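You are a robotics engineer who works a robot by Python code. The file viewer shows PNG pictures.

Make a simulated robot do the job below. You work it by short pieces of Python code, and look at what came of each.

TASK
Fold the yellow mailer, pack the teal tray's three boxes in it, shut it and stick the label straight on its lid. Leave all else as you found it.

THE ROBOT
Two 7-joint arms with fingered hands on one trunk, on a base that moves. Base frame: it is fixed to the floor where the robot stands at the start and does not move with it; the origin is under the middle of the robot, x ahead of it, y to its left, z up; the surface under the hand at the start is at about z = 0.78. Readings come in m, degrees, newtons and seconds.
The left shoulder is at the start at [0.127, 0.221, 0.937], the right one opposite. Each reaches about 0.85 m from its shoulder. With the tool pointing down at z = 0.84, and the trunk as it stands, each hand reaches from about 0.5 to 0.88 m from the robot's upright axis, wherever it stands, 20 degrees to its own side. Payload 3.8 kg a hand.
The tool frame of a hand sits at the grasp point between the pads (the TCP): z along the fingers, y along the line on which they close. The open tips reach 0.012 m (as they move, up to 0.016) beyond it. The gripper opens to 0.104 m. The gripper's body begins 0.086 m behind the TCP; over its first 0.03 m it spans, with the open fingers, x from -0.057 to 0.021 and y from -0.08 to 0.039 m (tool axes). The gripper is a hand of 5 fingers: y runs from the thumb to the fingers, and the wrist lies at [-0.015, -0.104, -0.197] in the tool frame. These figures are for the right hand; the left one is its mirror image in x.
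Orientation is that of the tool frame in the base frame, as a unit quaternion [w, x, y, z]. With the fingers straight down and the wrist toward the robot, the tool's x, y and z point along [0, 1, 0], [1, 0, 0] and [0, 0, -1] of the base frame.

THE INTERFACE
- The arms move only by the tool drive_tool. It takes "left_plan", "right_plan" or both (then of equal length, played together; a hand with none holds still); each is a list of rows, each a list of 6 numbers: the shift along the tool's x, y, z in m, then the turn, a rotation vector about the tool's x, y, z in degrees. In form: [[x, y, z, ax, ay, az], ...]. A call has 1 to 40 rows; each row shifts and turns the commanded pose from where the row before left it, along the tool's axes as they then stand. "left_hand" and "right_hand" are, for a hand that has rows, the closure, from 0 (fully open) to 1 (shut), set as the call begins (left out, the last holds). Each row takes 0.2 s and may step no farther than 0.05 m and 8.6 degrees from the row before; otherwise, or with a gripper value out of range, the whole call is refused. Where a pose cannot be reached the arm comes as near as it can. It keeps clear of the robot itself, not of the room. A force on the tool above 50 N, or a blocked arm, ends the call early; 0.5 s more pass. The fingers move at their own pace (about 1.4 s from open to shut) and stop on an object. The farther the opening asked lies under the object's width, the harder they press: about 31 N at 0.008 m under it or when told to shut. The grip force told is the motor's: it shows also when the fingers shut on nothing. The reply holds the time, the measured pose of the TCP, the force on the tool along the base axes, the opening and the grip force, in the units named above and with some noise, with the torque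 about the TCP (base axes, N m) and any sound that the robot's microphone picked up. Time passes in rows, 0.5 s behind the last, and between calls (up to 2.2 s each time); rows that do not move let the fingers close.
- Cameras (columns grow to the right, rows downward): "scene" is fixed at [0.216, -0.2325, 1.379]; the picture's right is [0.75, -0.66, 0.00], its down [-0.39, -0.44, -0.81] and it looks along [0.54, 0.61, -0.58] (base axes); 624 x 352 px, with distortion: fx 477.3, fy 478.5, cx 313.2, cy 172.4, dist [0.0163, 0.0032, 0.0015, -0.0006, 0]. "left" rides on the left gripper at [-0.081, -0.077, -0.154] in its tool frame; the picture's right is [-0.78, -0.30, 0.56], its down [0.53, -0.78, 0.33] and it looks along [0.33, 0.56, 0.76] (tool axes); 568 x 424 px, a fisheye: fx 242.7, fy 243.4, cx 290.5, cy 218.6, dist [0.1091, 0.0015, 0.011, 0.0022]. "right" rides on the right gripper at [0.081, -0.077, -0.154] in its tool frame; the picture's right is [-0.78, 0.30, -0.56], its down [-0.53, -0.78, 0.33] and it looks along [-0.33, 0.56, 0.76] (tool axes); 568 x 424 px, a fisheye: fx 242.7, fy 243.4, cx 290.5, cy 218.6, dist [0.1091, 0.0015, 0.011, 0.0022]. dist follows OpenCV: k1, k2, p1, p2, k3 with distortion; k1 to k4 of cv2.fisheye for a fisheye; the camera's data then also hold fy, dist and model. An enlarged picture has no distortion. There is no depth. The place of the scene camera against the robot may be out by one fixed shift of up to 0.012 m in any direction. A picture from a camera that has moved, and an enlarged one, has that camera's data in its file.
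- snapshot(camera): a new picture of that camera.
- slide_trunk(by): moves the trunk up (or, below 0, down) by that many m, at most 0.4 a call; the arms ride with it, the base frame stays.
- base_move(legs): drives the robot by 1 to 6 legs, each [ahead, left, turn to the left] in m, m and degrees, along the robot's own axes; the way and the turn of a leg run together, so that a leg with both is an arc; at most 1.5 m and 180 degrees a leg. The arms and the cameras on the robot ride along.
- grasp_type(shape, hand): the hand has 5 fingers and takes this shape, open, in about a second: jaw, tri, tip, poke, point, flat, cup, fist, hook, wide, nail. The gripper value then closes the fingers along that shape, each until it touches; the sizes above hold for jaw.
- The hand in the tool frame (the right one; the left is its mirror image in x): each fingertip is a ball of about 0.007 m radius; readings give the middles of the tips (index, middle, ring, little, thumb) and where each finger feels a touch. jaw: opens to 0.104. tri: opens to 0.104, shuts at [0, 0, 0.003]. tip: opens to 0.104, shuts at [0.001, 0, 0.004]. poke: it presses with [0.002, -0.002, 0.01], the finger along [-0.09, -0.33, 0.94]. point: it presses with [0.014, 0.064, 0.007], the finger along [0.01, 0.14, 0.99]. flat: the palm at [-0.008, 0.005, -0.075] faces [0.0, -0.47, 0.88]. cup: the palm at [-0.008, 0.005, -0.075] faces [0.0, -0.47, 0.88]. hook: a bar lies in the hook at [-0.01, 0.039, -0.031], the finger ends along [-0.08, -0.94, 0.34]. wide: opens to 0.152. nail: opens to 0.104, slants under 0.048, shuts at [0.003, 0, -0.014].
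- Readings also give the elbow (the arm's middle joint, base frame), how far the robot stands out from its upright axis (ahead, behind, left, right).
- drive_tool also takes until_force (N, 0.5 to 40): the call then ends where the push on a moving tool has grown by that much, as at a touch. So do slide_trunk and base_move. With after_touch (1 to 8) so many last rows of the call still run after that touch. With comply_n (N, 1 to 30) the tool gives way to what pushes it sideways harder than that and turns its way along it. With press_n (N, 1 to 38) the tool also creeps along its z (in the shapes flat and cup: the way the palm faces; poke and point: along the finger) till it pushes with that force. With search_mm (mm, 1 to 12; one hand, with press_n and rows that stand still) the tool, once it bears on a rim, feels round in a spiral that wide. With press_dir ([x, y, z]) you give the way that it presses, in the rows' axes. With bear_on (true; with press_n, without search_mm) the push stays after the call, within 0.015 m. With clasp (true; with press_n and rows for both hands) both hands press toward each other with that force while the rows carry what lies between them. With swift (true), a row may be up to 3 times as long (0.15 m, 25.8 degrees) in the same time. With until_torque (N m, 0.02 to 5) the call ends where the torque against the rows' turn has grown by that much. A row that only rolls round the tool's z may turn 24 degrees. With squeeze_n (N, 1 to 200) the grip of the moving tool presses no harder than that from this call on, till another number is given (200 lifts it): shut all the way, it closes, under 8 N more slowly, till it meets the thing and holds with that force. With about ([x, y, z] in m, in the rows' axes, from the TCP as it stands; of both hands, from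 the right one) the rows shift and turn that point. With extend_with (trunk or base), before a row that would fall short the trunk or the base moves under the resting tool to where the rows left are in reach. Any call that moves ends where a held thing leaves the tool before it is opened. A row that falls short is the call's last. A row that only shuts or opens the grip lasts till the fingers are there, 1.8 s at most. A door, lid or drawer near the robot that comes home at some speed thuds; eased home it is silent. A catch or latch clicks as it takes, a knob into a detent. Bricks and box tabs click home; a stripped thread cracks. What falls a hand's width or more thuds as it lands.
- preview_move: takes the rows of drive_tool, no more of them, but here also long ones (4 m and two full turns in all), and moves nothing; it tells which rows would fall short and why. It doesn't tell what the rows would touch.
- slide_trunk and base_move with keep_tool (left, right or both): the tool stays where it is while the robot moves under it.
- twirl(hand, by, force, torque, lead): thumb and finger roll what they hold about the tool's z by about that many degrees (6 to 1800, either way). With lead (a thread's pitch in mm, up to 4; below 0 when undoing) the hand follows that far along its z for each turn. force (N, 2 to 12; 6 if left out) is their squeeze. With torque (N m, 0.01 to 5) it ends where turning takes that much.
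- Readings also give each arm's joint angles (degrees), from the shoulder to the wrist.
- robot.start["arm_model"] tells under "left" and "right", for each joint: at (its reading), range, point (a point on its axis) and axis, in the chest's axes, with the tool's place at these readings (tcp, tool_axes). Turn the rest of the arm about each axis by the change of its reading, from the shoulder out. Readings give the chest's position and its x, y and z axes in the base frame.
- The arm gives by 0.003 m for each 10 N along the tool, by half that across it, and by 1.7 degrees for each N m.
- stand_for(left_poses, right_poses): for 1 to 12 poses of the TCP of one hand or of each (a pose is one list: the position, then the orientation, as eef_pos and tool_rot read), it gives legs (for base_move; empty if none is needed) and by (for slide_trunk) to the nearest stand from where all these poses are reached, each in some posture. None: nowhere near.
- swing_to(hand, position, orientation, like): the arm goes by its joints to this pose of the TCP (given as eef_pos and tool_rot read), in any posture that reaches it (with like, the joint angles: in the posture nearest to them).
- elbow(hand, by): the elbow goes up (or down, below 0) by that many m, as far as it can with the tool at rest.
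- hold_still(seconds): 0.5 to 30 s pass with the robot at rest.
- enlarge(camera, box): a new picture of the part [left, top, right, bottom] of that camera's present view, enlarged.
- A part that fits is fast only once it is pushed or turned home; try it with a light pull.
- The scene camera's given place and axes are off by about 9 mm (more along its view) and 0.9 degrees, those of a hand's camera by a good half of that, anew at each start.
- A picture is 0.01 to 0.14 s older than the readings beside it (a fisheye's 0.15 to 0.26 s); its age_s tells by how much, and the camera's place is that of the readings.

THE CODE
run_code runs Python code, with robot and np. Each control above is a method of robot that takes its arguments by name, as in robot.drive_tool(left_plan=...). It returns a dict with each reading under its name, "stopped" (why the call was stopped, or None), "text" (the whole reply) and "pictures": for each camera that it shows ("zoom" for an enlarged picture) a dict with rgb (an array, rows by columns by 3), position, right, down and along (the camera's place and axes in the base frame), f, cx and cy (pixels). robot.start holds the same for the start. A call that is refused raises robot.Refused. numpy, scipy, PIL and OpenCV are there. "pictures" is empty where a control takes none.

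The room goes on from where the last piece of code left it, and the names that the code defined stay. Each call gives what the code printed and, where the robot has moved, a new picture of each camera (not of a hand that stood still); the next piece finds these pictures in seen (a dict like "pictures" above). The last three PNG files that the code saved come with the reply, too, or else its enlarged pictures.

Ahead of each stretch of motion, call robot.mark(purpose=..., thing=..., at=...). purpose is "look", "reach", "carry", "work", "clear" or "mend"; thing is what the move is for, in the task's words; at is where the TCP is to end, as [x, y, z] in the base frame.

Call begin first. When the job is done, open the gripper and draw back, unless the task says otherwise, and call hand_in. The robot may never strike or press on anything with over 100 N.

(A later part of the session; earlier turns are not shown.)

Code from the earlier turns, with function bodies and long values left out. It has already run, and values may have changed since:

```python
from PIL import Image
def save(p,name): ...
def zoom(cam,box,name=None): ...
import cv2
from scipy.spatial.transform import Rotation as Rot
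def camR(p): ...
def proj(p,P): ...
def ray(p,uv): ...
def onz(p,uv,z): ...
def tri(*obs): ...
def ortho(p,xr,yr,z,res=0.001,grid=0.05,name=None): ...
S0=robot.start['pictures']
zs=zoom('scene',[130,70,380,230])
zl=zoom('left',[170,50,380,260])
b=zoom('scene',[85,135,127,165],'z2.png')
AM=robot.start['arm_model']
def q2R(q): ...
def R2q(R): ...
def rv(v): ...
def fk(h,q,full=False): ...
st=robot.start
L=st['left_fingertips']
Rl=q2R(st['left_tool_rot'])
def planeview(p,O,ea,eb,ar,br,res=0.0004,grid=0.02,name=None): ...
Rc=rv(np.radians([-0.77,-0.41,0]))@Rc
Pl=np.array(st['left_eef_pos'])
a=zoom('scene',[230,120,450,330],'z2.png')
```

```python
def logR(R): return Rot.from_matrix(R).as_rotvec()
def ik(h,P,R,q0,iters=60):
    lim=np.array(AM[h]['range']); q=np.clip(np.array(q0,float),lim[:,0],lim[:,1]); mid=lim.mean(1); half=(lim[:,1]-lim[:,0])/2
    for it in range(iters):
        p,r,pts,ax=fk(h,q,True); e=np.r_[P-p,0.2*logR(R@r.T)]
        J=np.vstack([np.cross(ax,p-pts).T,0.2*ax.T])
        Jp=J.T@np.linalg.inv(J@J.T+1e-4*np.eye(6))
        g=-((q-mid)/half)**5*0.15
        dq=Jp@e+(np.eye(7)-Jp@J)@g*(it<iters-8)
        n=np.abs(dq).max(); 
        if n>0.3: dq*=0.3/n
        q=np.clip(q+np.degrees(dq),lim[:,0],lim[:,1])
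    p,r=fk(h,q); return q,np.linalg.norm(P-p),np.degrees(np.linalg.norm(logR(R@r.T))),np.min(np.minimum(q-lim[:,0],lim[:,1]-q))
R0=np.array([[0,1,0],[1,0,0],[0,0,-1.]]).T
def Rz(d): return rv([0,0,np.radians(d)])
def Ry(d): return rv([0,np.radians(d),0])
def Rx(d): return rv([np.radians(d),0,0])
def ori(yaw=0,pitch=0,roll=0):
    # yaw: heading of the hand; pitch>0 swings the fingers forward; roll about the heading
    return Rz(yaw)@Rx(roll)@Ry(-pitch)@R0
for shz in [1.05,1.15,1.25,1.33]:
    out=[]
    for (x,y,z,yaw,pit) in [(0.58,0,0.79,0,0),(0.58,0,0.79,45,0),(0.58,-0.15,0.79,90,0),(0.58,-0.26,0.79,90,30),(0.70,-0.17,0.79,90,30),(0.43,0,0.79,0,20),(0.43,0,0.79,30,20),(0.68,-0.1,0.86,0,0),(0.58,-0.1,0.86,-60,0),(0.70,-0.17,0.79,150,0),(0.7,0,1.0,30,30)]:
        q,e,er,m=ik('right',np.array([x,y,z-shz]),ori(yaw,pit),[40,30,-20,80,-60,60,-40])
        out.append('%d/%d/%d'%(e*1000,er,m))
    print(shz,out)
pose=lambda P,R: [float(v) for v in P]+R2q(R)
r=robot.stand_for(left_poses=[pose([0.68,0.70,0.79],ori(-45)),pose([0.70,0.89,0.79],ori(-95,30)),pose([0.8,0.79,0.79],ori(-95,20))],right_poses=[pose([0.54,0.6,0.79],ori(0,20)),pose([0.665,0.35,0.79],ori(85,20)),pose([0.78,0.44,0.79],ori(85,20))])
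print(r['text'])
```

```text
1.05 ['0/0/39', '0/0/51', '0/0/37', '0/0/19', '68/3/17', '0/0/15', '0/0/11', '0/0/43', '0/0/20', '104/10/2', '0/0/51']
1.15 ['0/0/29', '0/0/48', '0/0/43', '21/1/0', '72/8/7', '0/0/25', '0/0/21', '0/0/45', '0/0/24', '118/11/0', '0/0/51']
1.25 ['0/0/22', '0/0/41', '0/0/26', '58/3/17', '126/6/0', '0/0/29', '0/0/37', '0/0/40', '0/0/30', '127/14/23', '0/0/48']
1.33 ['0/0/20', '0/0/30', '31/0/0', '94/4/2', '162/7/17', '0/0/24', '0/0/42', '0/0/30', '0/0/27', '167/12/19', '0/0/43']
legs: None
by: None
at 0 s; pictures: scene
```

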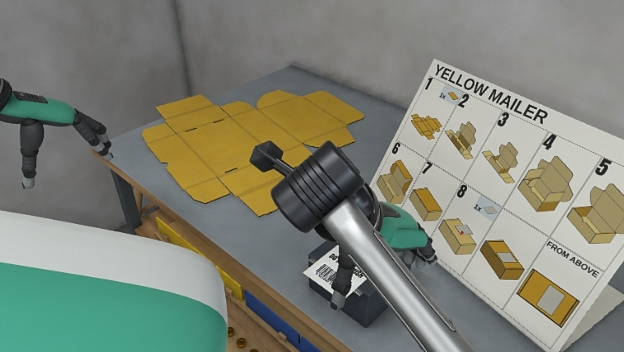

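```python
robot.mark(purpose='reach',thing='yellow mailer',at=[0.62,0.65,1.05])
r=robot.slide_trunk(by=0.12); print(r['text'])
r=robot.base_move(legs=[[0.085,0.675,-5.3]]); print(r['text']); last=r
```

```text
time: 2.0
left_eef_pos: [0.3446, 0.4871, 1.0711]
left_tool_rot: [-0.002, 0.707, 0.707, -0.003]
left_ft_force: [-0.4, 0.0, -0.2]
left_wrist_torque: [0.02, -0.01, 0.0]
left_gripper_width: 0.1039
left_grasp_force: 0.1
left_shape: jaw
left_fingertips: [[-0.0059, 0.0585, 0.0021], [0.0111, 0.0593, 0.004], [0.0283, 0.0597, -0.0004], [0.0429, 0.0563, -0.0193], [0.0002, -0.0589, 0.0021]]
left_joint angles: [10.1, 64.2, 60.8, 116.9, 79.6, -115.3, 4.4]
left_elbow: [0.0801, 0.4946, 0.9816]
right_eef_pos: [0.5426, 0.0256, 1.0532]
right_tool_rot: [-0.001, 0.707, 0.707, 0.001]
right_ft_force: [0.2, -0.7, 0.1]
right_wrist_torque: [0.04, 0.01, 0.02]
right_gripper_width: 0.1036
right_grasp_force: 0.1
right_shape: jaw
right_fingertips: [[0.0061, 0.0584, 0.0026], [-0.0112, 0.0592, 0.0043], [-0.0284, 0.0591, -0.0008], [-0.0436, 0.0573, -0.0184], [0.0003, -0.0582, 0.002]]
right_joint angles: [117.0, 20.0, -79.2, 94.6, -110.5, 94.1, -108.1]
right_elbow: [0.3451, -0.2951, 1.162]
trunk travel left (down, up): [-0.17, 0.286]
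robot x, y, heading: [0.0015, 0.0003, -0.2]
stands out: [0.62, 0.316, 0.554, 0.359]
chest position: [0.0316, 0.0016, 1.0954]
chest axes: [[0.9771, 0.0, -0.2128], [0.0, 1.0, -0.0002], [0.2128, 0.0001, 0.9771]]
time: 6.2
left_eef_pos: [0.5081, 1.1282, 1.0742]
left_tool_rot: [-0.002, 0.742, 0.671, -0.001]
left_ft_force: [-0.1, 0.1, -0.1]
left_wrist_torque: [0.02, 0.01, 0.0]
left_gripper_width: 0.1039
left_grasp_force: 0.0
left_shape: jaw
left_fingertips: [[-0.0059, 0.0585, 0.0021], [0.0111, 0.0593, 0.004], [0.0283, 0.0597, -0.0004], [0.0429, 0.0563, -0.0193], [0.0002, -0.0589, 0.0021]]
left_joint angles: [10.2, 64.3, 60.9, 116.8, 79.7, -115.3, 4.3]
left_elbow: [0.2451, 1.162, 0.9805]
right_eef_pos: [0.6594, 0.6494, 1.0576]
right_tool_rot: [-0.001, 0.742, 0.671, 0.001]
right_ft_force: [-0.1, 0.3, -0.3]
right_wrist_torque: [0.05, 0.0, -0.03]
right_gripper_width: 0.1036
right_grasp_force: 0.2
right_shape: jaw
right_fingertips: [[0.0061, 0.0584, 0.0026], [-0.0112, 0.0592, 0.0043], [-0.0284, 0.0591, -0.0008], [-0.0436, 0.0573, -0.0184], [0.0003, -0.0582, 0.002]]
right_joint angles: [117.2, 19.8, -79.2, 94.4, -110.5, 94.3, -108.2]
right_elbow: [0.4301, 0.3553, 1.1659]
trunk travel left (down, up): [-0.171, 0.286]
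robot x, y, heading: [0.1132, 0.6772, -5.5]
stands out: [0.619, 0.324, 0.553, 0.359]
chest position: [0.1488, 0.6745, 1.0937]
chest axes: [[0.9722, -0.0975, -0.2127], [0.0999, 0.995, 0.0009], [0.2116, -0.0221, 0.9771]]
at 6 s; pictures: scene, right, left
```

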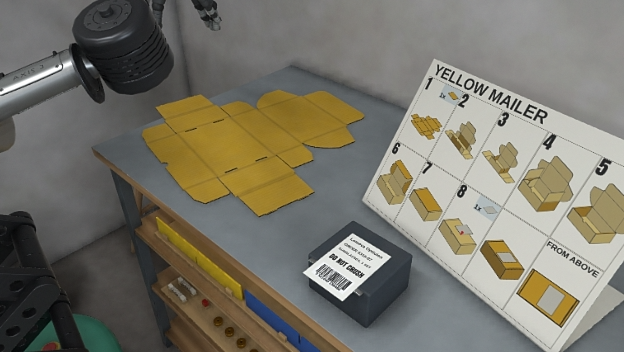

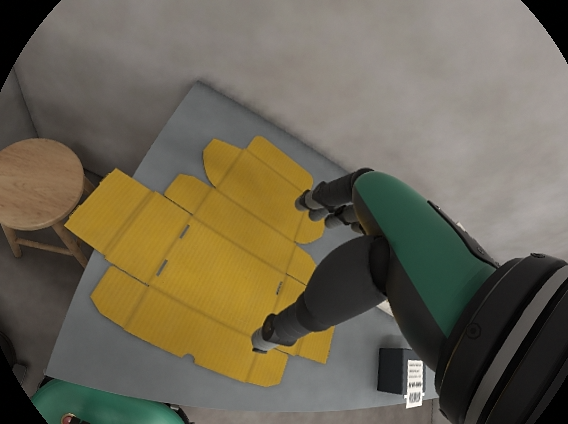

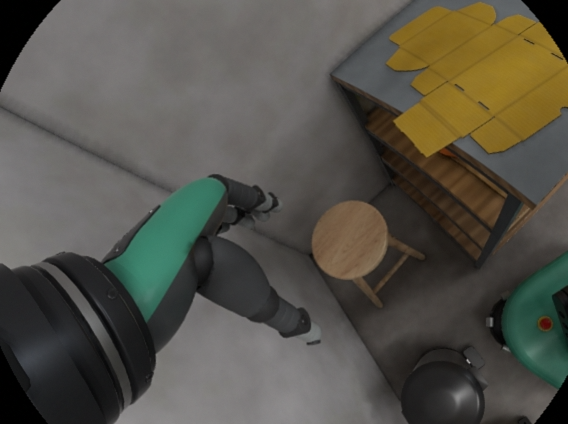

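```python
V1={'scene':zoom('scene',[130,70,380,230]),'right':zoom('right',[60,130,350,400]),'left':zoom('left',[380,0,568,170])}
V1f={k:seen[k] for k in seen}
Z0={'scene':zs,'left':zl}
for i,k in enumerate(['scene','right','left']):
    ortho(V1[k],(0.44,1.1),(0.3,0.95),0.783,res=0.0007,name='z%d.png'%(i+1))
```

```text
at 6 s; pictures: z1.png, z2.png, z3.png
```

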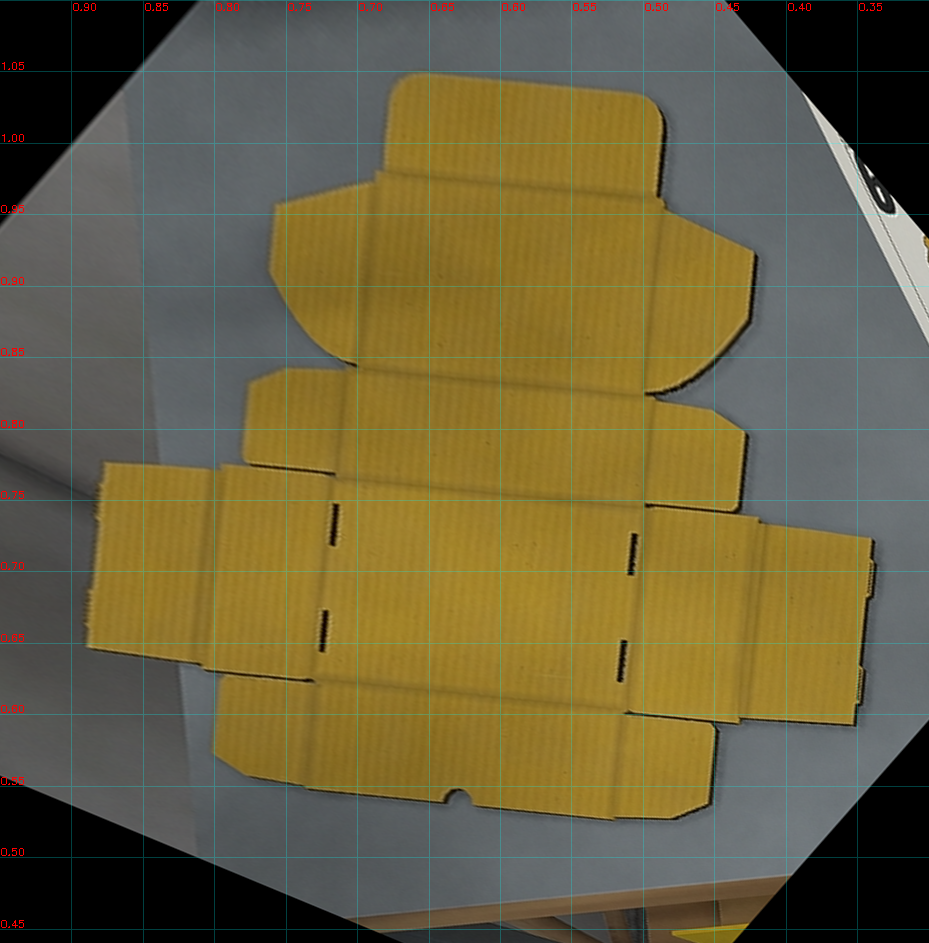

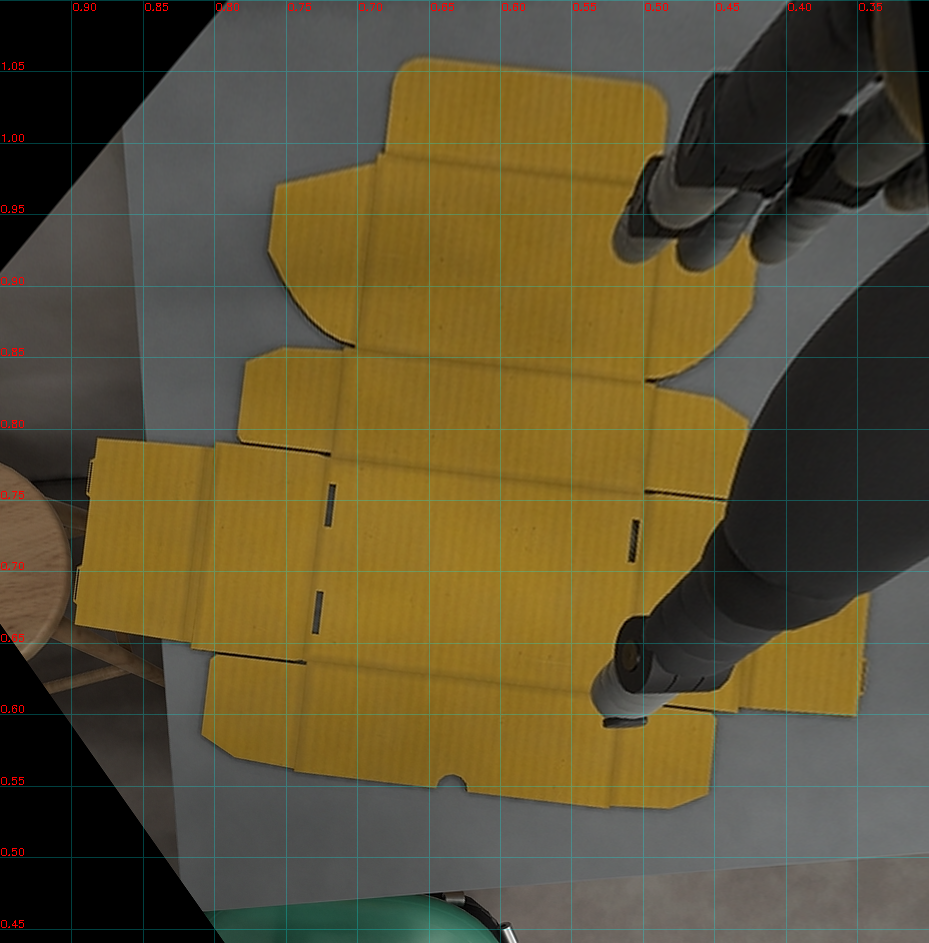

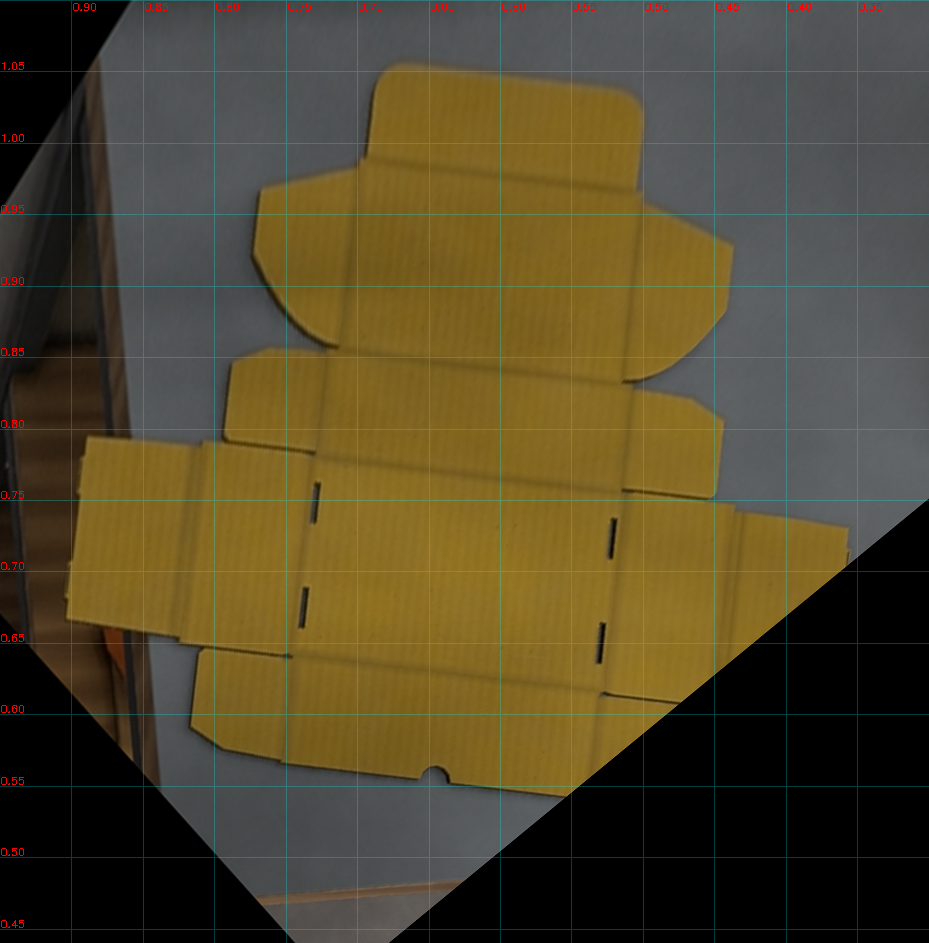

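```python
def tips(r,h):
    R=q2R(r[h+'_tool_rot']); return np.array(r[h+'_eef_pos'])+np.array(r[h+'_fingertips'])@R.T
def overlay(p,pts,rad=None,name=None,scale=1,lines=None):
    im=cv2.resize(p['rgb'],None,fx=scale,fy=scale,interpolation=cv2.INTER_CUBIC) if scale!=1 else p['rgb'].copy()
    for i,P in enumerate(pts):
        uv=(proj(p,P)+0.5)*scale-0.5; c=tuple(int(round(v)) for v in uv)
        if max(abs(c[0]),abs(c[1]))>1e5: continue
        cv2.drawMarker(im,c,(255,0,0),cv2.MARKER_CROSS,8,1)
        if rad is not None:
            rr=rad[i] if hasattr(rad,'__len__') else rad
            d=np.array(P)-p['position']; D=np.linalg.norm(d); d/=D; e1=np.cross(d,[0.3,0.2,1]); e1/=np.linalg.norm(e1); e2=np.cross(d,e1)
            th=np.linspace(0,2*np.pi,40); ring=P+rr*(np.outer(np.cos(th),e1)+np.outer(np.sin(th),e2))
            cv2.polylines(im,[np.round((proj(p,ring)+0.5)*scale-0.5).astype(np.int32)],True,(255,0,0),1)
    for ln in (lines or []):
        ln=np.array(ln); pp=np.vstack([np.linspace(ln[i],ln[i+1],8) for i in range(len(ln)-1)])
        cv2.polylines(im,[np.round((proj(p,pp)+0.5)*scale-0.5).astype(np.int32)],False,(0,0,255),1)
    if name: Image.fromarray(im).save(name)
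    return im
FR=zoom('right',[215,180,395,360]); FL=zoom('left',[200,180,380,360])
overlay(FR,tips(last,'right'),[.007,.007,.007,.007,.0085],'z1.png',2); overlay(FL,tips(last,'left'),[.007,.007,.007,.007,.0085],'z2.png',2)
a=ortho(zl,(0.44,1.1),(0.3,0.95),0.783,res=0.0007); b=ortho(S0['right'],(0.44,1.1),(0.3,0.55),0.783,res=0.0007)
Image.fromarray(np.hstack([a,b])).save('z3.png'); print(a.shape,b.shape); R1=last
```

```text
(943, 929, 3) (943, 358, 3)
at 6 s; pictures: z1.png, z2.png, z3.png
```

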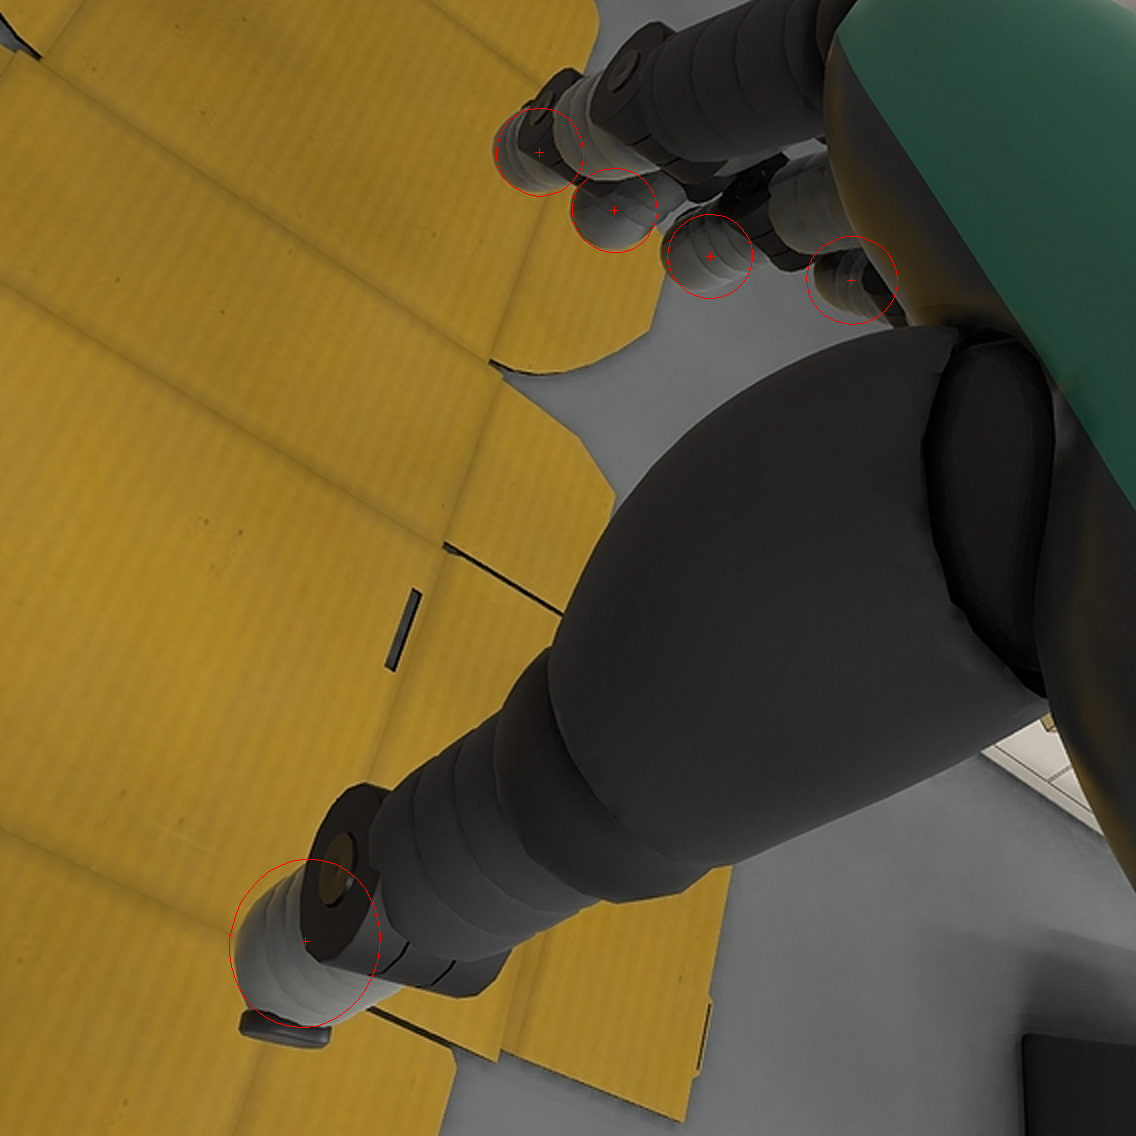

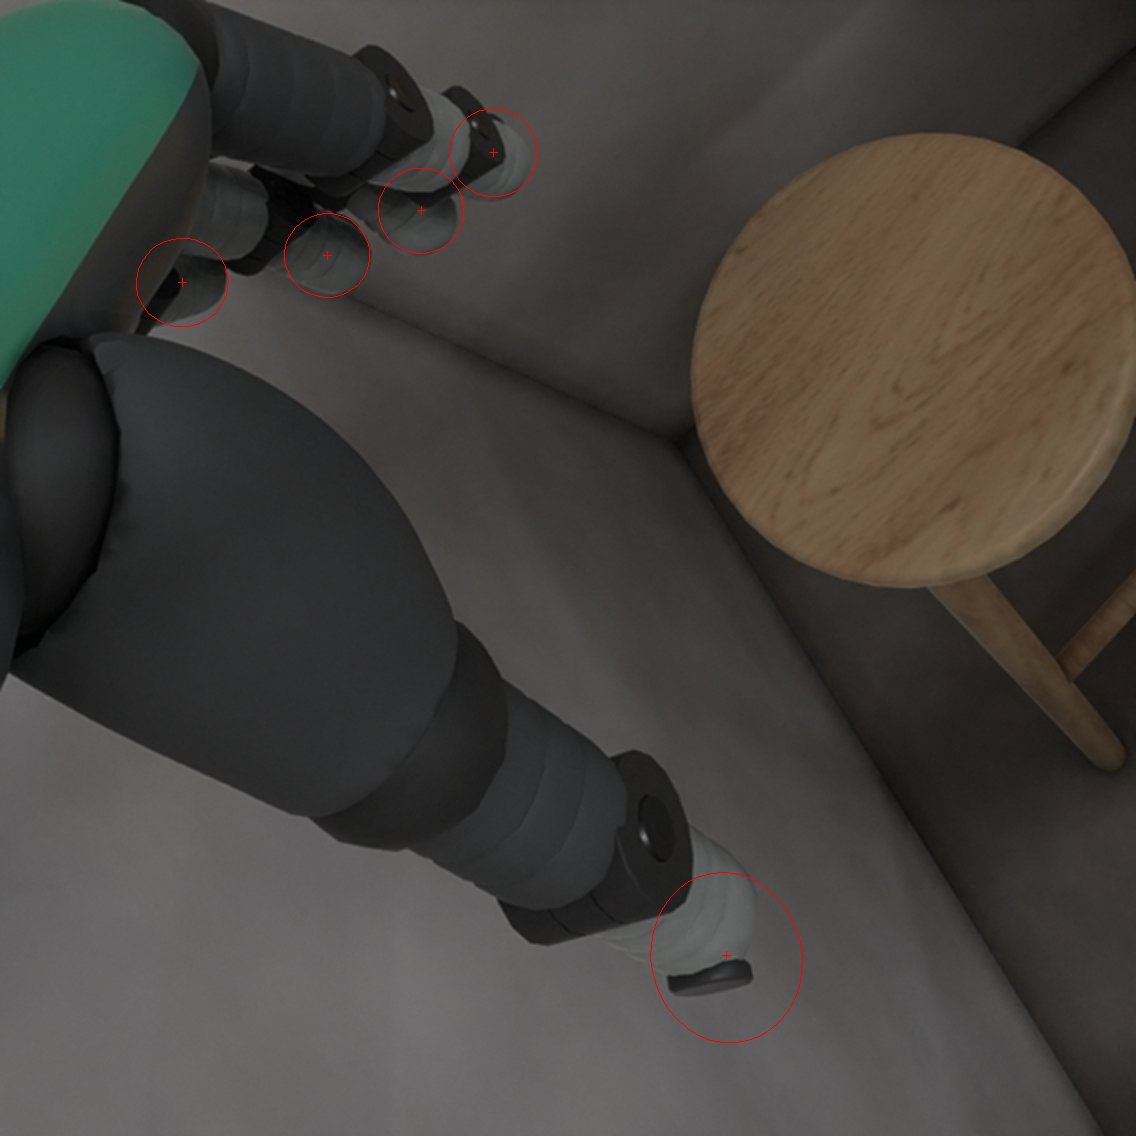

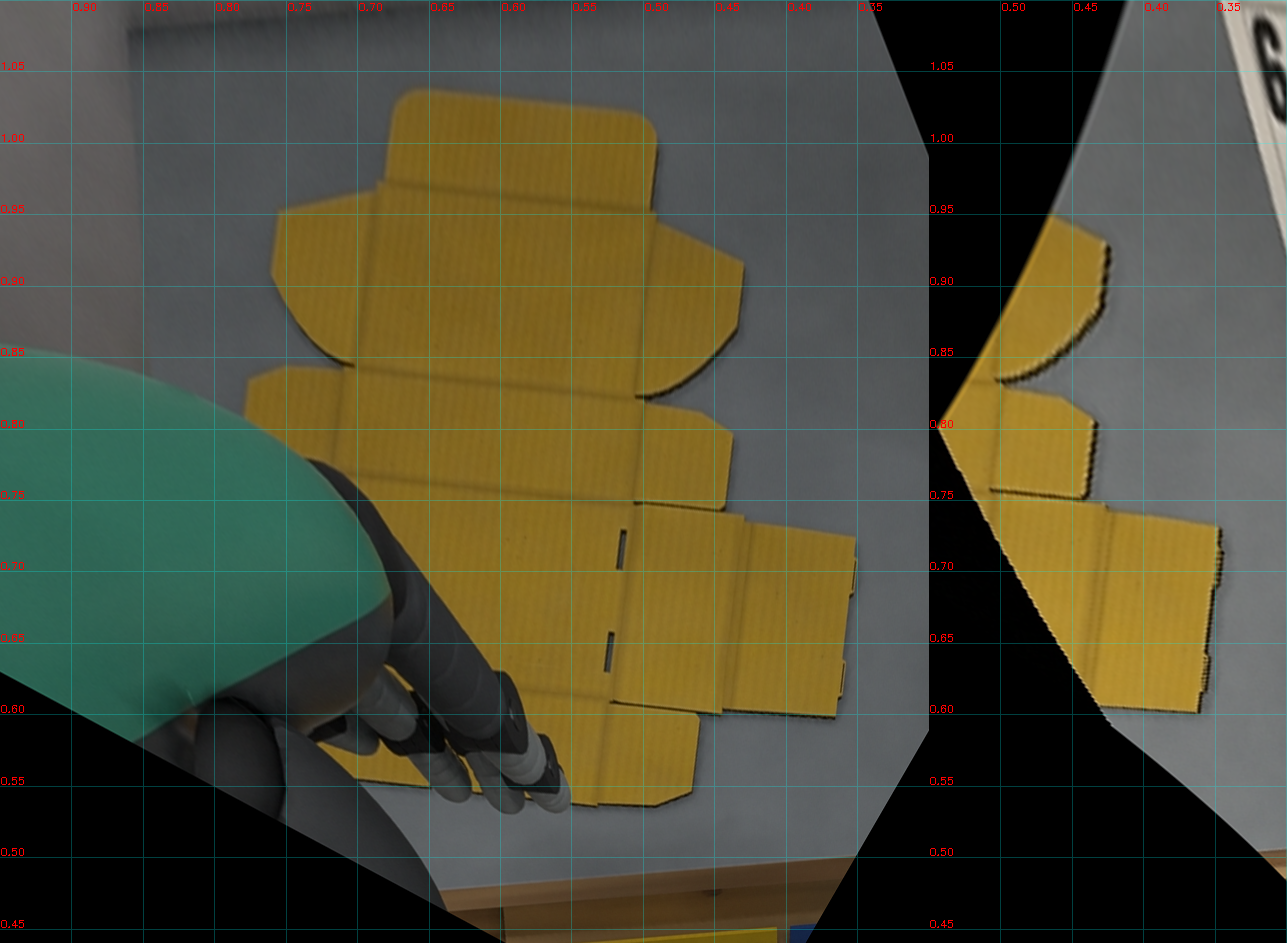

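```python
from scipy.optimize import least_squares
def o2uv(p,c,r,y1=0.95): return proj(p,np.array([1.1-r*0.0007,y1-c*0.0007,0.783]))
OB={
's':(V1['scene'],'scene',0,dict(LIF=(87,647),LIB=(105,462),sLF=(323,631),sLB=(334,524),sRF=(622,661),sRB=(632,554),RIF=(854,723),RIB=(872,539),FLe=(214,753),FRe=(709,802),dL=(276,205),dR=(754,252),lidL=(376,171),BRe=(744,432),BLe=(249,381))),
'r1':(V1['right'],'right',1,dict(LIF=(75,624),LIB=(98,438),sLF=(317.5,612),sLB=(330,505),sRB=(634,541),RIF=(856,715),FLe=(202,734),FRe=(709,794),dL=(277,185),lidL=(378,153),BLe=(247,361),BRe=(749,421))),
'l1':(V1['left'],'left',1,dict(LIF=(66,618),LIB=(87,436),sLF=(303.5,608),sLB=(316,503),sRF=(601,643),sRB=(612,538),RIB=(848,528),FLe=(191,726),dL=(261,188),dR=(733,245),lidL=(360,159),BLe=(233,361),BRe=(724,420))),
'l0':(zl,'left',0,dict(sRF=(609,651),sRB=(621.5,550),RIF=(835,716),RIB=(856,538),FRe=(692,791),dL=(280,211),dR=(744,262),lidL=(378,181),BRe=(732,433),BLe=(249,379))),
'r0':(S0['right'],'right',0,dict(RIF=(1198-929+571.4,711),RIB=(1218-929+571.4,528),dR=(1106-929+571.4,242),BRe=(1093-929+571.4,421)))}
names=sorted({n for o in OB.values() for n in o[3]})
def corr(p,d,drift=None):
    q=dict(p); R=camR(p); pos=np.array(p['position'])+d[:3]@R; R=rv(d[3:6])@R
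    if drift is not None:
        Rd=rv([0,0,drift[2]]); c=np.array([0.113,0.677,0]); pos=Rd@(pos-c)+c+np.array([drift[0],drift[1],0]); R=R@Rd.T
    q['position']=pos; q['right'],q['down'],q['along']=R; return q
UV={k:{n:o2uv(o[0],*cr) for n,cr in o[3].items()} for k,o in OB.items()}
tR=tips(R1,'right'); tL=tips(R1,'left'); tL0=tips(st,'left')
FT=[(FR,'right',tR[0],(536,152)),(FR,'right',tR[1],(612,209)),(FR,'right',tR[2],(705,252)),(FR,'right',tR[4],(309,938)),(FL,'left',tL[0],(490,158)),(FL,'left',tL[1],(417,214)),(FL,'left',tL[2],(327,254)),(FL,'left',tL[4],(683,897))]
za=zoom('scene',[8,165,50,195]); zb_=zoom('scene',[85,135,127,165])
def res(x):
    D={'scene':x[0:6],'left':x[6:12],'right':x[12:18]}; dr=x[18:21]; z=x[21]; pts=x[22:].reshape(-1,3); out=[]
    for k,(p,cam,t,_) in OB.items():
        q=corr(p,D[cam],dr if t==0 else None)
        for n,uv in UV[k].items():
            o,d=ray(q,uv); X=pts[names.index(n)]; out+=list(np.cross(X-o,d)/0.0008)
    for p,cam,X,uv in FT:
        o,d=ray(corr(p,D[cam]),(np.array(uv)+0.5)/2-0.5); out+=list(np.cross(X-o,d)/0.0008)
    for p,X,uv in [(za,tL0[4],(618,425)),(zb_,tL0[0],(662,500))]:
        o,d=ray(corr(p,D['scene']),np.array(uv)/2); out+=list(np.cross(X-o,d)/0.0015)
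    out+=list(x[0:3]/0.007)+list(x[3:6]/0.01)+list(x[6:9]/0.003)+list(x[9:12]/0.006)+list(x[12:15]/0.003)+list(x[15:18]/0.006)+list(dr/[0.01,0.01,0.02])+[(z-0.783)/0.01]
    out+=list((pts[:,2]-z)/0.002)
    return np.array(out)
x0=np.r_[np.zeros(21),0.783,np.concatenate([onz(OB['s'][0],UV['s'][n],0.783) for n in names])]
sol=least_squares(res,x0,x_scale=0.001); x=sol.x
print('cost',sol.cost,len(sol.fun)); print(x[:6],x[6:12],x[12:18],x[18:22],sep='\n')
PT=dict(zip(names,x[22:].reshape(-1,3)))
for n in names: print(n,PT[n])
CD={'scene':x[0:6],'left':x[6:12],'right':x[12:18]}; DR=x[18:21]
```

```text
cost 24.80860705092583 229
[-0.003  -0.0056  0.0023 -0.0009 -0.007  -0.0096]
[ 0.0032  0.001  -0.0128 -0.0053  0.0047  0.0025]
[-0.0007  0.0019  0.0018 -0.007  -0.0052 -0.0036]
[ 0.0017 -0.0036 -0.0048  0.7841]
BLe [0.8504 0.7757 0.784 ]
BRe [0.8075 0.4259 0.7848]
FLe [0.5894 0.8066 0.7837]
FRe [0.5479 0.4554 0.7847]
LIB [0.7965 0.88   0.7836]
LIF [0.6662 0.8954 0.7836]
RIB [0.7308 0.3375 0.7847]
RIF [0.6027 0.3525 0.7842]
dL [0.975  0.7549 0.7836]
dR [0.9343 0.4173 0.7842]
lidL [0.9972 0.6836 0.7835]
sLB [0.7488 0.7173 0.7843]
sLF [0.6738 0.7264 0.7843]
sRB [0.7234 0.5062 0.7845]
sRF [0.6484 0.5148 0.7848]
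at 6 s; pictures: 040_zoom.png, 041_zoom.png
```

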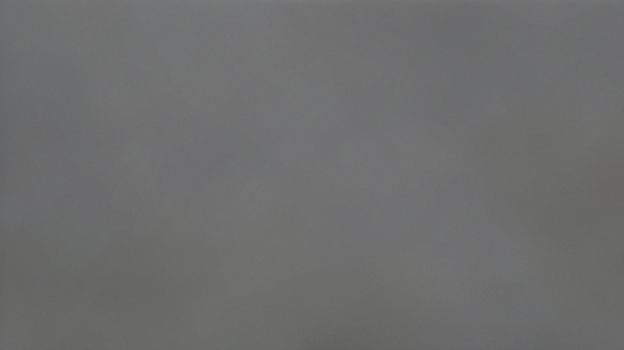

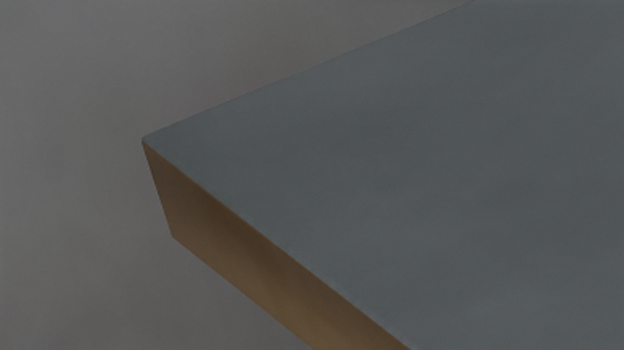

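```python
def cal(p,cam): return corr(p,CD[cam],DR if cam=='scene' else None)
def zc(cam,box,name=None): return cal(zoom(cam,box,name),cam)
BOX=dict(c=np.array([0.6986,0.6162,0.781]),yaw=-6.85)
def B(u,v=None,w=None):
    if v is None: u,v,w=u
    return BOX['c']+Rz(BOX['yaw'])@np.array([u,v,w])
def toB(P): return (np.array(P)-BOX['c'])@Rz(BOX['yaw'])
def Bo(yaw=0,pitch=0,roll=0): return ori(BOX['yaw']+yaw,pitch,roll)
def boxview(p,w,ur=(-0.17,0.37),vr=(-0.3,0.3),res=0.0005,grid=0.02,name=None):
    Rb=Rz(BOX['yaw']); return planeview(p,B(0,0,w),-Rb[:,1],-Rb[:,0],(-vr[1],-vr[0]),(-ur[1],-ur[0]),res,grid,name)
boxview(cal(V1['right'],'right'),0.003,name='z1.png')
for n in names: print(n,toB(PT[n]))
```

```text
BLe [0.1317 0.1765 0.003 ]
BRe [ 0.1308 -0.1759  0.0038]
FLe [-0.1311  0.176   0.0027]
FRe [-0.1304 -0.1776  0.0037]
LIB [0.0657 0.2736 0.0026]
LIF [-0.0654  0.2733  0.0026]
RIB [ 0.0652 -0.2729  0.0037]
RIF [-0.0638 -0.2732  0.0032]
dL [0.2579 0.1706 0.0026]
dR [ 0.2578 -0.1693  0.0032]
lidL [0.2884 0.1026 0.0025]
sLB [0.0377 0.1064 0.0033]
sLF [-0.0378  0.1064  0.0033]
sRB [ 0.0378 -0.1063  0.0035]
sRF [-0.0377 -0.1066  0.0038]
at 6 s; pictures: z1.png
```

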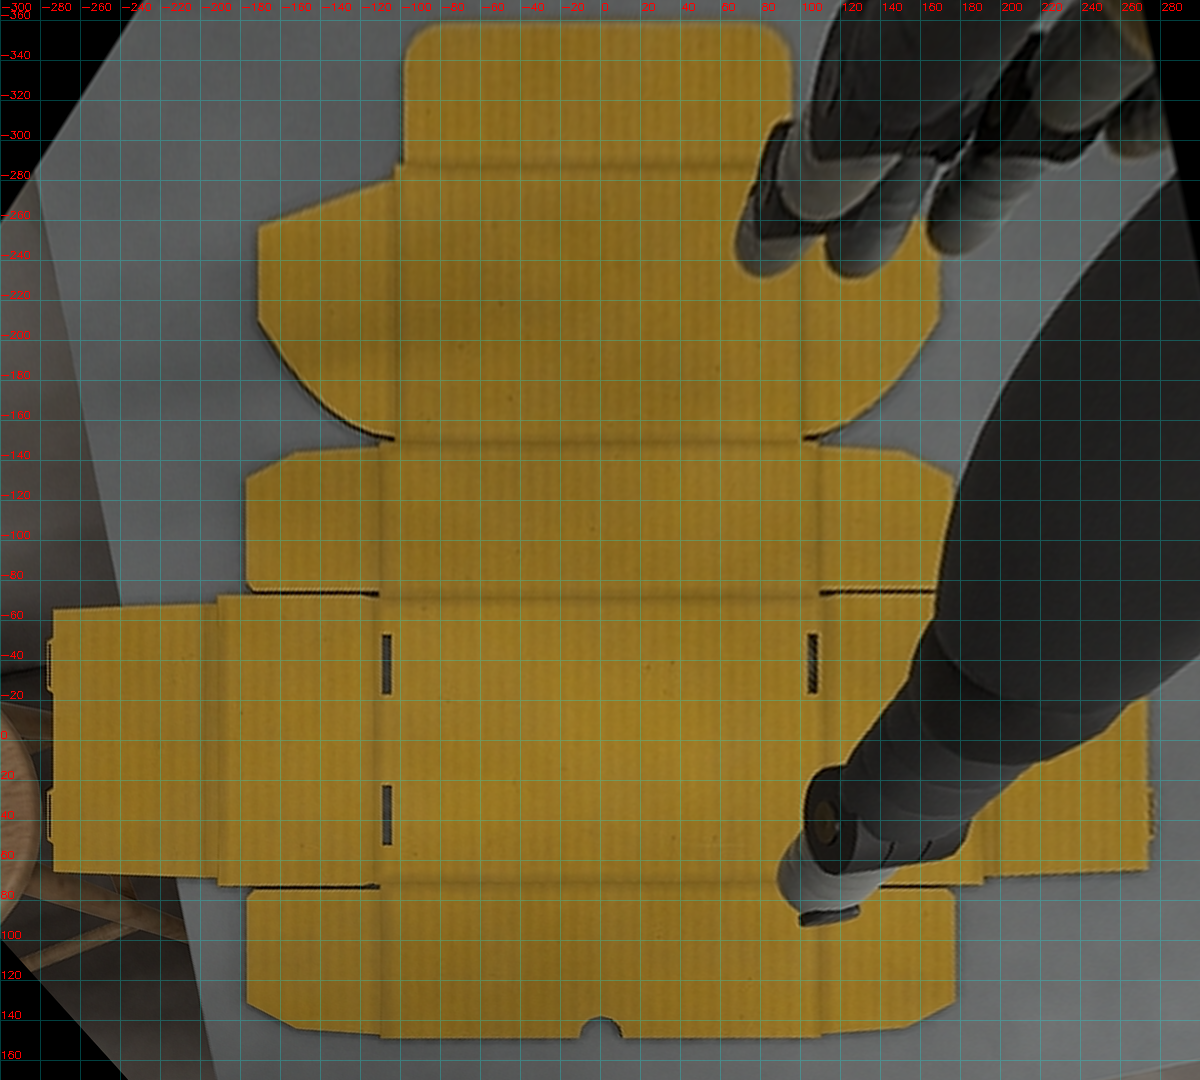

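```python
from scipy.interpolate import PchipInterpolator
from scipy.spatial.transform import RotationSpline, Slerp
CMD={}
def meas(h,r=None):
    r=r or last; return np.array(r[h+'_eef_pos']),q2R(r[h+'_tool_rot'])
def sync(*hs):
    for h in hs: CMD[h]=meas(h)
def dense(start,wps):
    ps=[start[0]]+[np.array(w[0],float) for w in wps]; rs=[start[1]]+[w[1] for w in wps]
    d=[max(np.linalg.norm(ps[i+1]-ps[i]),np.linalg.norm(logR(rs[i].T@rs[i+1]))*0.33,1e-5) for i in range(len(wps))]
    s=np.r_[0,np.cumsum(d)]
    fp=PchipInterpolator(s,np.array(ps)) if len(ps)>2 else (lambda t: ps[0]+np.outer(np.atleast_1d(t)/s[-1],ps[1]-ps[0]))
    fr=Slerp(s,Rot.from_matrix(np.array(rs)))
    t=np.linspace(0,s[-1],400); P=fp(t); Rr=fr(t)
    ds=np.maximum(np.linalg.norm(np.diff(P,axis=0),axis=1),(Rr[:-1].inv()*Rr[1:]).magnitude()*0.33)
    return t,np.r_[0,np.cumsum(ds+1e-12)],fp,fr
def ease(n,ramp=2):
    w=np.array([min(1,(i+1)/(ramp+1),(n-i)/(ramp+1)) for i in range(n)]); return np.cumsum(w)/w.sum(),w.max()/w.sum()
def nrows(start,wps,step,ramp=2):
    L=dense(start,wps)[1][-1]; n=1
    while ease(n,ramp)[1]*L>step: n+=1
    return n
def sample(start,wps,n,ramp=2):
    t,L,fp,fr=dense(start,wps); tt=np.clip(np.interp(ease(n,ramp)[0]*L[-1],L,t),0,t[-1])
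    return list(zip(fp(tt),fr(tt).as_matrix()))
def torows(start,poses):
    out=[]; P,R=start
    for p,r in poses:
        out.append([float(v) for v in np.r_[R.T@(p-P),np.degrees(logR(R.T@r))]]); P,R=p,r
    return out
def plans(left=None,right=None,step=0.042,ramp=2,n=None):
    W={h:w for h,w in (('left',left),('right',right)) if w is not None}
    n=n or max(nrows(CMD[h],w,step,ramp) for h,w in W.items())
    return {h:sample(CMD[h],w,n,ramp) for h,w in W.items()}
def prev(left=None,right=None,**k):
    pl=plans(left,right,**k); r=robot.preview_move(**{h+'_plan':torows(CMD[h],p) for h,p in pl.items()}); print(len(list(pl.values())[0]),'rows:',r['text']); return r
def show(r,hs=('left','right')):
    print('t',r['time'],'stopped:',r['stopped'])
    known=('time','left_','right_','trunk travel','robot x','stands out','chest ')
    for l in r['text'].split('\n'):
        if not l.startswith(known) or 'touch' in l or 'mean' in l: print('  >',l)
    for h in hs:
        P,R=meas(h,r); print(' ',h,'B',toB(P),'F(B)',np.round(np.array(r[h+'_ft_force'])@Rz(BOX['yaw']),1),'w',r[h+'_gripper_width'],'g',r[h+'_grasp_force'],'q',r[h+'_joint angles'], 'err',np.round((P-CMD[h][0])@Rz(BOX['yaw'])*1000,1) if h in CMD else '',round(np.degrees(np.linalg.norm(logR(R.T@CMD[h][1]))),1))
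def play(pl,still=0,quiet=False,**kw):
    global last
    args={h+'_plan':torows(CMD[h],p)+[[0.]*6]*still for h,p in pl.items()}
    r=robot.drive_tool(**args,**kw); last=r
    for h,p in pl.items():
        if r['stopped'] or 'press_n' in kw or 'comply_n' in kw: CMD[h]=meas(h,r)
        elif len(p): CMD[h]=p[-1]
    if not quiet: show(r,tuple(pl))
    return r
def go(left=None,right=None,step=0.042,ramp=2,n=None,**kw): return play(plans(left,right,step,ramp,n),**kw)
def shape(h,s):
    global last
    last=robot.grasp_type(shape=s,hand=h); print(h,s,last[h+'_fingertips'],last[h+'_gripper_width'])
sync('left','right')
wR=[(B(0.005,-0.07,0.03),Bo(90))]
wL=[(B(-0.14,0.2,0.15),Bo(-5,10)),(B(-0.135,0.06,0.04),Bo(0,10))]
prev(wL,wR)
print(CMD)
```

```text
15 rows: left hand would fall short: row 9, 10 (row 9: joint 4 at its end (1 is at the shoulder); short by 0.02 m and 1.0 degrees; another posture of the arm reaches the last pose; with extend_with the robot looks for a place from which the rows are in reach)
right hand would fall short: row 9, 10, 11, 12, 13, 14, 15 (row 9: joint 7 at its end (1 is at the shoulder); short by 0.01 m and 4.0 degrees; another posture of the arm reaches the last pose; with extend_with the robot looks for a place from which the rows are in reach)
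left fingertips at the last pose, as now bent (base frame): [[0.628, 0.679, 0.828], [0.631, 0.696, 0.827], [0.633, 0.713, 0.831], [0.629, 0.729, 0.849], [0.514, 0.699, 0.808]]
right fingertips at the last pose, as now bent (base frame): [[0.696, 0.605, 0.808], [0.713, 0.604, 0.807], [0.73, 0.602, 0.811], [0.744, 0.598, 0.83], [0.688, 0.488, 0.809]]
{'left': (array([0.5081, 1.1282, 1.0742]), array([[ 0.1002,  0.995 , -0.0042],
       [ 0.995 , -0.1002,  0.0016],
       [ 0.0012, -0.0043, -1.    ]])), 'right': (array([0.6594, 0.6494, 1.0576]), array([[ 0.1002,  0.995 ,  0.0001],
       [ 0.995 , -0.1002,  0.0028],
       [ 0.0028, -0.0001, -1.    ]]))}
at 6 s; pictures: scene
```

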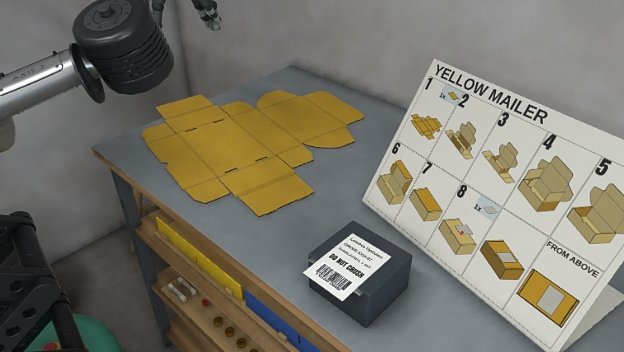

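```python
def tochest(P,R,r=None):
    r=r or last; C=np.array(r['chest axes']).T; u,s,vt=np.linalg.svd(C); C=u@vt; c=np.array(r['chest position']); return C.T@(np.array(P)-c),C.T@R
def fromchest(P,r=None):
    r=r or last; return np.array(P)@np.array(r['chest axes'])+np.array(r['chest position'])
def wrap(a): return (np.array(a)+180)%360-180
def swivel(h,P,R,elev):
    # all joints for an elbow swung elev degrees out from hanging straight down
    Pc,Rc=tochest(P,R); s=1 if h=='left' else -1
    W=Pc+Rc@np.array([0.015*s,-0.104,-0.197]); S=np.array(AM[h]['point'][1]); d=W-S; D=np.linalg.norm(d); d/=D
    l1,l2=0.2933,0.3293
    if D>l1+l2: return None
    a=(l1*l1-l2*l2+D*D)/(2*D); rr=np.sqrt(l1*l1-a*a); dn=tochest([0,0,0],np.eye(3))[1]@np.array([0,0,-1.]); e1=dn-d*(dn@d); e1/=np.linalg.norm(e1); e2=np.cross(d,e1)*s
    E=S+a*d+rr*(np.cos(np.radians(elev))*e1+np.sin(np.radians(elev))*e2)
    def f(q):
        p,r,pts,ax=fk(h,q,True); return np.r_[p-Pc,0.2*logR(Rc@r.T),0.3*(pts[3]-E)]
    so=least_squares(f,[60,20,40*s,70,-100*-s,70,0]); q=wrap(so.x)
    if q[5]<0: q[4:]=wrap([q[4]+180,-q[5],q[6]+180])
    return q,fromchest(E)
for name,P,R in [('hold',B(0.005,-0.07,0.01),Bo(90)),('y0',B(0,-0.1,0.06),Bo(0)),('y-45',B(0,-0.1,0.06),Bo(-45)),('side',B(0,-0.27,0.01),Bo(90,10)),('lab',B(-0.07,0,0.09),Bo(0,70)),('y45p45',B(0,-0.1,0.1),Bo(45,45))]:
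    for el in [20,50,80,110]:
        o=swivel('right',P,R,el); print(name,el,None if o is None else (np.round(o[0]),np.round(toB(o[1]),2)))
for name,P,R in [('Lfront',B(-0.135,0.06,0.01),Bo(0,10)),('Lback',B(0.13,0.15,0.01),Bo(0,-10)),('Lside',B(0,0.11,0.05),Bo(-90))]:
    for el in [20,50,80,110]:
        o=swivel('left',P,R,el); print(name,el,None if o is None else (np.round(o[0]),np.round(toB(o[1]),2)))
```

```text
hold 20 (array([  57.,    9.,  -19.,   70., -124.,   97.,  116.]), array([-0.29, -0.26,  0.12]))
hold 50 (array([ 67.,  24., -46.,  70., -98.,  82., 122.]), array([-0.27, -0.32,  0.16]))
hold 80 (array([ 85.,  32., -79.,  70., -73.,  65., 120.]), array([-0.25, -0.35,  0.23]))
hold 110 (array([ 106.,   30., -114.,   70.,  -42.,   52.,  110.]), array([-0.24, -0.35,  0.31]))
y0 20 (array([  44.,    9.,  -24.,  105., -174.,   97., -153.]), array([-0.33, -0.26,  0.07]))
y0 50 (array([  59.,   30.,  -46.,  105., -153.,   91., -132.]), array([-0.3 , -0.35,  0.14]))
y0 80 (array([  86.,   42.,  -79.,  105., -135.,   77., -114.]), array([-0.28, -0.4 ,  0.24]))
y0 110 (array([ 119.,   38., -117.,  105., -121.,   59.,  -99.]), array([-0.27, -0.38,  0.36]))
y-45 20 (array([  51.,    1.,  -32.,   93.,  163.,  115., -115.]), array([-0.31, -0.21,  0.09]))
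y-45 50 (array([  67.,   18.,  -54.,   93., -165.,  115.,  -93.]), array([-0.27, -0.29,  0.15]))
y-45 80 (array([  90.,   27.,  -82.,   93., -137.,  105.,  -74.]), array([-0.24, -0.33,  0.25]))
y-45 110 (array([ 115.,   24., -113.,   93., -113.,   88.,  -62.]), array([-0.23, -0.31,  0.35]))
side 20 (array([  56.,   25.,   -3.,   60., -111.,  107.,   95.]), array([-0.3 , -0.34,  0.13]))
side 50 (array([ 61.,  40., -31.,  60., -84.,  93.,  96.]), array([-0.31, -0.4 ,  0.17]))
side 80 (array([ 78.,  50., -69.,  60., -57.,  79.,  92.]), array([-0.31, -0.43,  0.23]))
side 110 (array([ 102.,   50., -113.,   60.,  -28.,   70.,   81.]), array([-0.3 , -0.43,  0.29]))
lab 20 (array([ 19.,  18., -55., 113.,  93.,  58., -93.]), array([-0.46, -0.29,  0.02]))
lab 50 (array([ 45.,  28., -81., 113., 110.,  82., -88.]), array([-0.36, -0.34,  0.08]))
lab 80 (array([  74.,   26., -109.,  113.,  129.,  102.,  -77.]), array([-0.27, -0.33,  0.17]))
lab 110 (array([  98.,   12., -132.,  113.,  154.,  117.,  -57.]), array([-0.22, -0.26,  0.26]))
y45p45 20 (array([  21.,   18.,   -4.,  112., -113.,   48.,  141.]), array([-0.44, -0.32,  0.03]))
y45p45 50 (array([  28.,   44.,  -22.,  112., -104.,   26.,  153.]), array([-0.42, -0.42,  0.1 ]))
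y45p45 80 (array([  57.,   64.,  -62.,  112., -128.,    3., -164.]), array([-0.39, -0.48,  0.21]))
y45p45 110 (array([ 115.,   61., -129.,  112.,  103.,   21.,  -16.]), array([-0.34, -0.47,  0.32]))
Lfront 20 (array([  19.,   18.,  -39.,  132.,  168.,   90., -140.]), array([-0.46,  0.29,  0.03]))
Lfront 50 (array([  43.,   37.,  -60.,  132., -176.,   91., -114.]), array([-0.38,  0.37,  0.1 ]))
Lfront 80 (array([  80.,   44.,  -93.,  132., -162.,   86.,  -89.]), array([-0.31,  0.4 ,  0.22]))
Lfront 110 (array([ 115.,   34., -125.,  132., -150.,   76.,  -65.]), array([-0.27,  0.36,  0.34]))
Lback 20 (array([  70.,    4.,  -21.,   50., -166.,   78., -167.]), array([-0.26,  0.23,  0.17]))
Lback 50 (array([  77.,   14.,  -49.,   50., -141.,   72., -156.]), array([-0.25,  0.27,  0.2 ]))
Lback 80 (array([  90.,   20.,  -80.,   50., -116.,   63., -149.]), array([-0.24,  0.29,  0.25]))
Lback 110 (array([  99.,    8.,   69.,  -28.,   98.,   52., -158.]), array([-0.23,  0.29,  0.3 ]))
Lside 20 (array([  60.,   11.,  -17.,   72., -121.,  103.,  115.]), array([-0.29,  0.27,  0.13]))
Lside 50 (array([ 69.,  27., -44.,  72., -95.,  88., 120.]), array([-0.28,  0.33,  0.18]))
Lside 80 (array([ 88.,  37., -77.,  72., -70.,  71., 118.]), array([-0.28,  0.37,  0.25]))
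Lside 110 (array([ 111.,   35., -115.,   72.,  -40.,   58.,  107.]), array([-0.27,  0.36,  0.33]))
at 6 s; pictures: none, as the robot has not moved
```

```python
def flip(q): 
    q=np.array(q,float); q[4:]=wrap([q[4]+180,-q[5],q[6]+180]); return q
Pt,Rt=B(0.005,-0.07,0.12),Bo(90)
qt=flip(swivel('right',Pt,Rt,60)[0]); q0=np.array(last['right_joint angles']); print(qt)
for s in np.linspace(0,1,9):
    p,r,pts,ax=fk('right',q0+(qt-q0)*s,True); print(round(s,2),toB(fromchest(p)),toB(fromchest(pts[5])))
wL=[(B(-0.10,0.28,0.17),Bo(-5,5)),(B(-0.135,0.06,0.04),Bo(0,10))]
prev(wL)
```

```text
[ 82.5461  28.6633 -55.2294  73.4475  94.2442 -84.2548 -50.2051]
0.0 [-0.0426  0.0273  0.2749] [-0.1469  0.0101  0.472 ]
0.12 [-0.1025  0.1268  0.2864] [-0.1218 -0.0068  0.4647]
0.25 [-0.1273  0.1837  0.3814] [-0.0968 -0.0256  0.454 ]
0.38 [-0.0707  0.1709  0.4926] [-0.0725 -0.0464  0.4396]
0.5 [0.0494 0.0983 0.5323] [-0.0494 -0.069   0.4217]
0.62 [0.1617 0.0088 0.46  ] [-0.0281 -0.0933  0.4003]
0.75 [ 0.1949 -0.0523  0.3128] [-0.009  -0.1191  0.3756]
0.88 [ 0.1291 -0.0701  0.1765] [ 0.0072 -0.1463  0.3478]
1.0 [ 0.0051 -0.0701  0.1202] [ 0.0201 -0.1746  0.3173]
16 rows: every row is in reach
left fingertips at the last pose, as now bent (base frame): [[0.628, 0.679, 0.828], [0.631, 0.696, 0.827], [0.633, 0.713, 0.831], [0.629, 0.729, 0.849], [0.514, 0.699, 0.808]]
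at 6 s; pictures: scene
```

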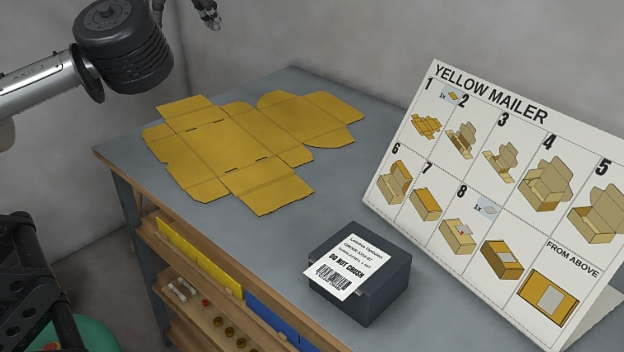

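```python
robot.mark(purpose='reach',thing='yellow mailer floor',at=list(map(float,B(0.005,-0.07,0.012))))
try:
    last=robot.swing_to(hand='right',position=list(map(float,Pt)),orientation=R2q(Rt),like=[float(v) for v in qt]); CMD['right']=(Pt,Rt); show(last,('right',)); print(last['chest position'],last['right_elbow'])
except robot.Refused as e: print('refused',e)
```

```text
t 11.0 stopped: None
  right B [ 0.0053 -0.0687  0.1191] F(B) [-0.2 -0.5 -0.3] w 0.1038 g 0.0 q [81.4, 28.0, -53.3, 73.2, 92.6, -85.3, -50.2] err [ 0.3  1.3 -0.9] 0.2
[0.1469, 0.6755, 1.0943] [0.4094, 0.3117, 1.0106]
at 11 s; pictures: scene, right
```

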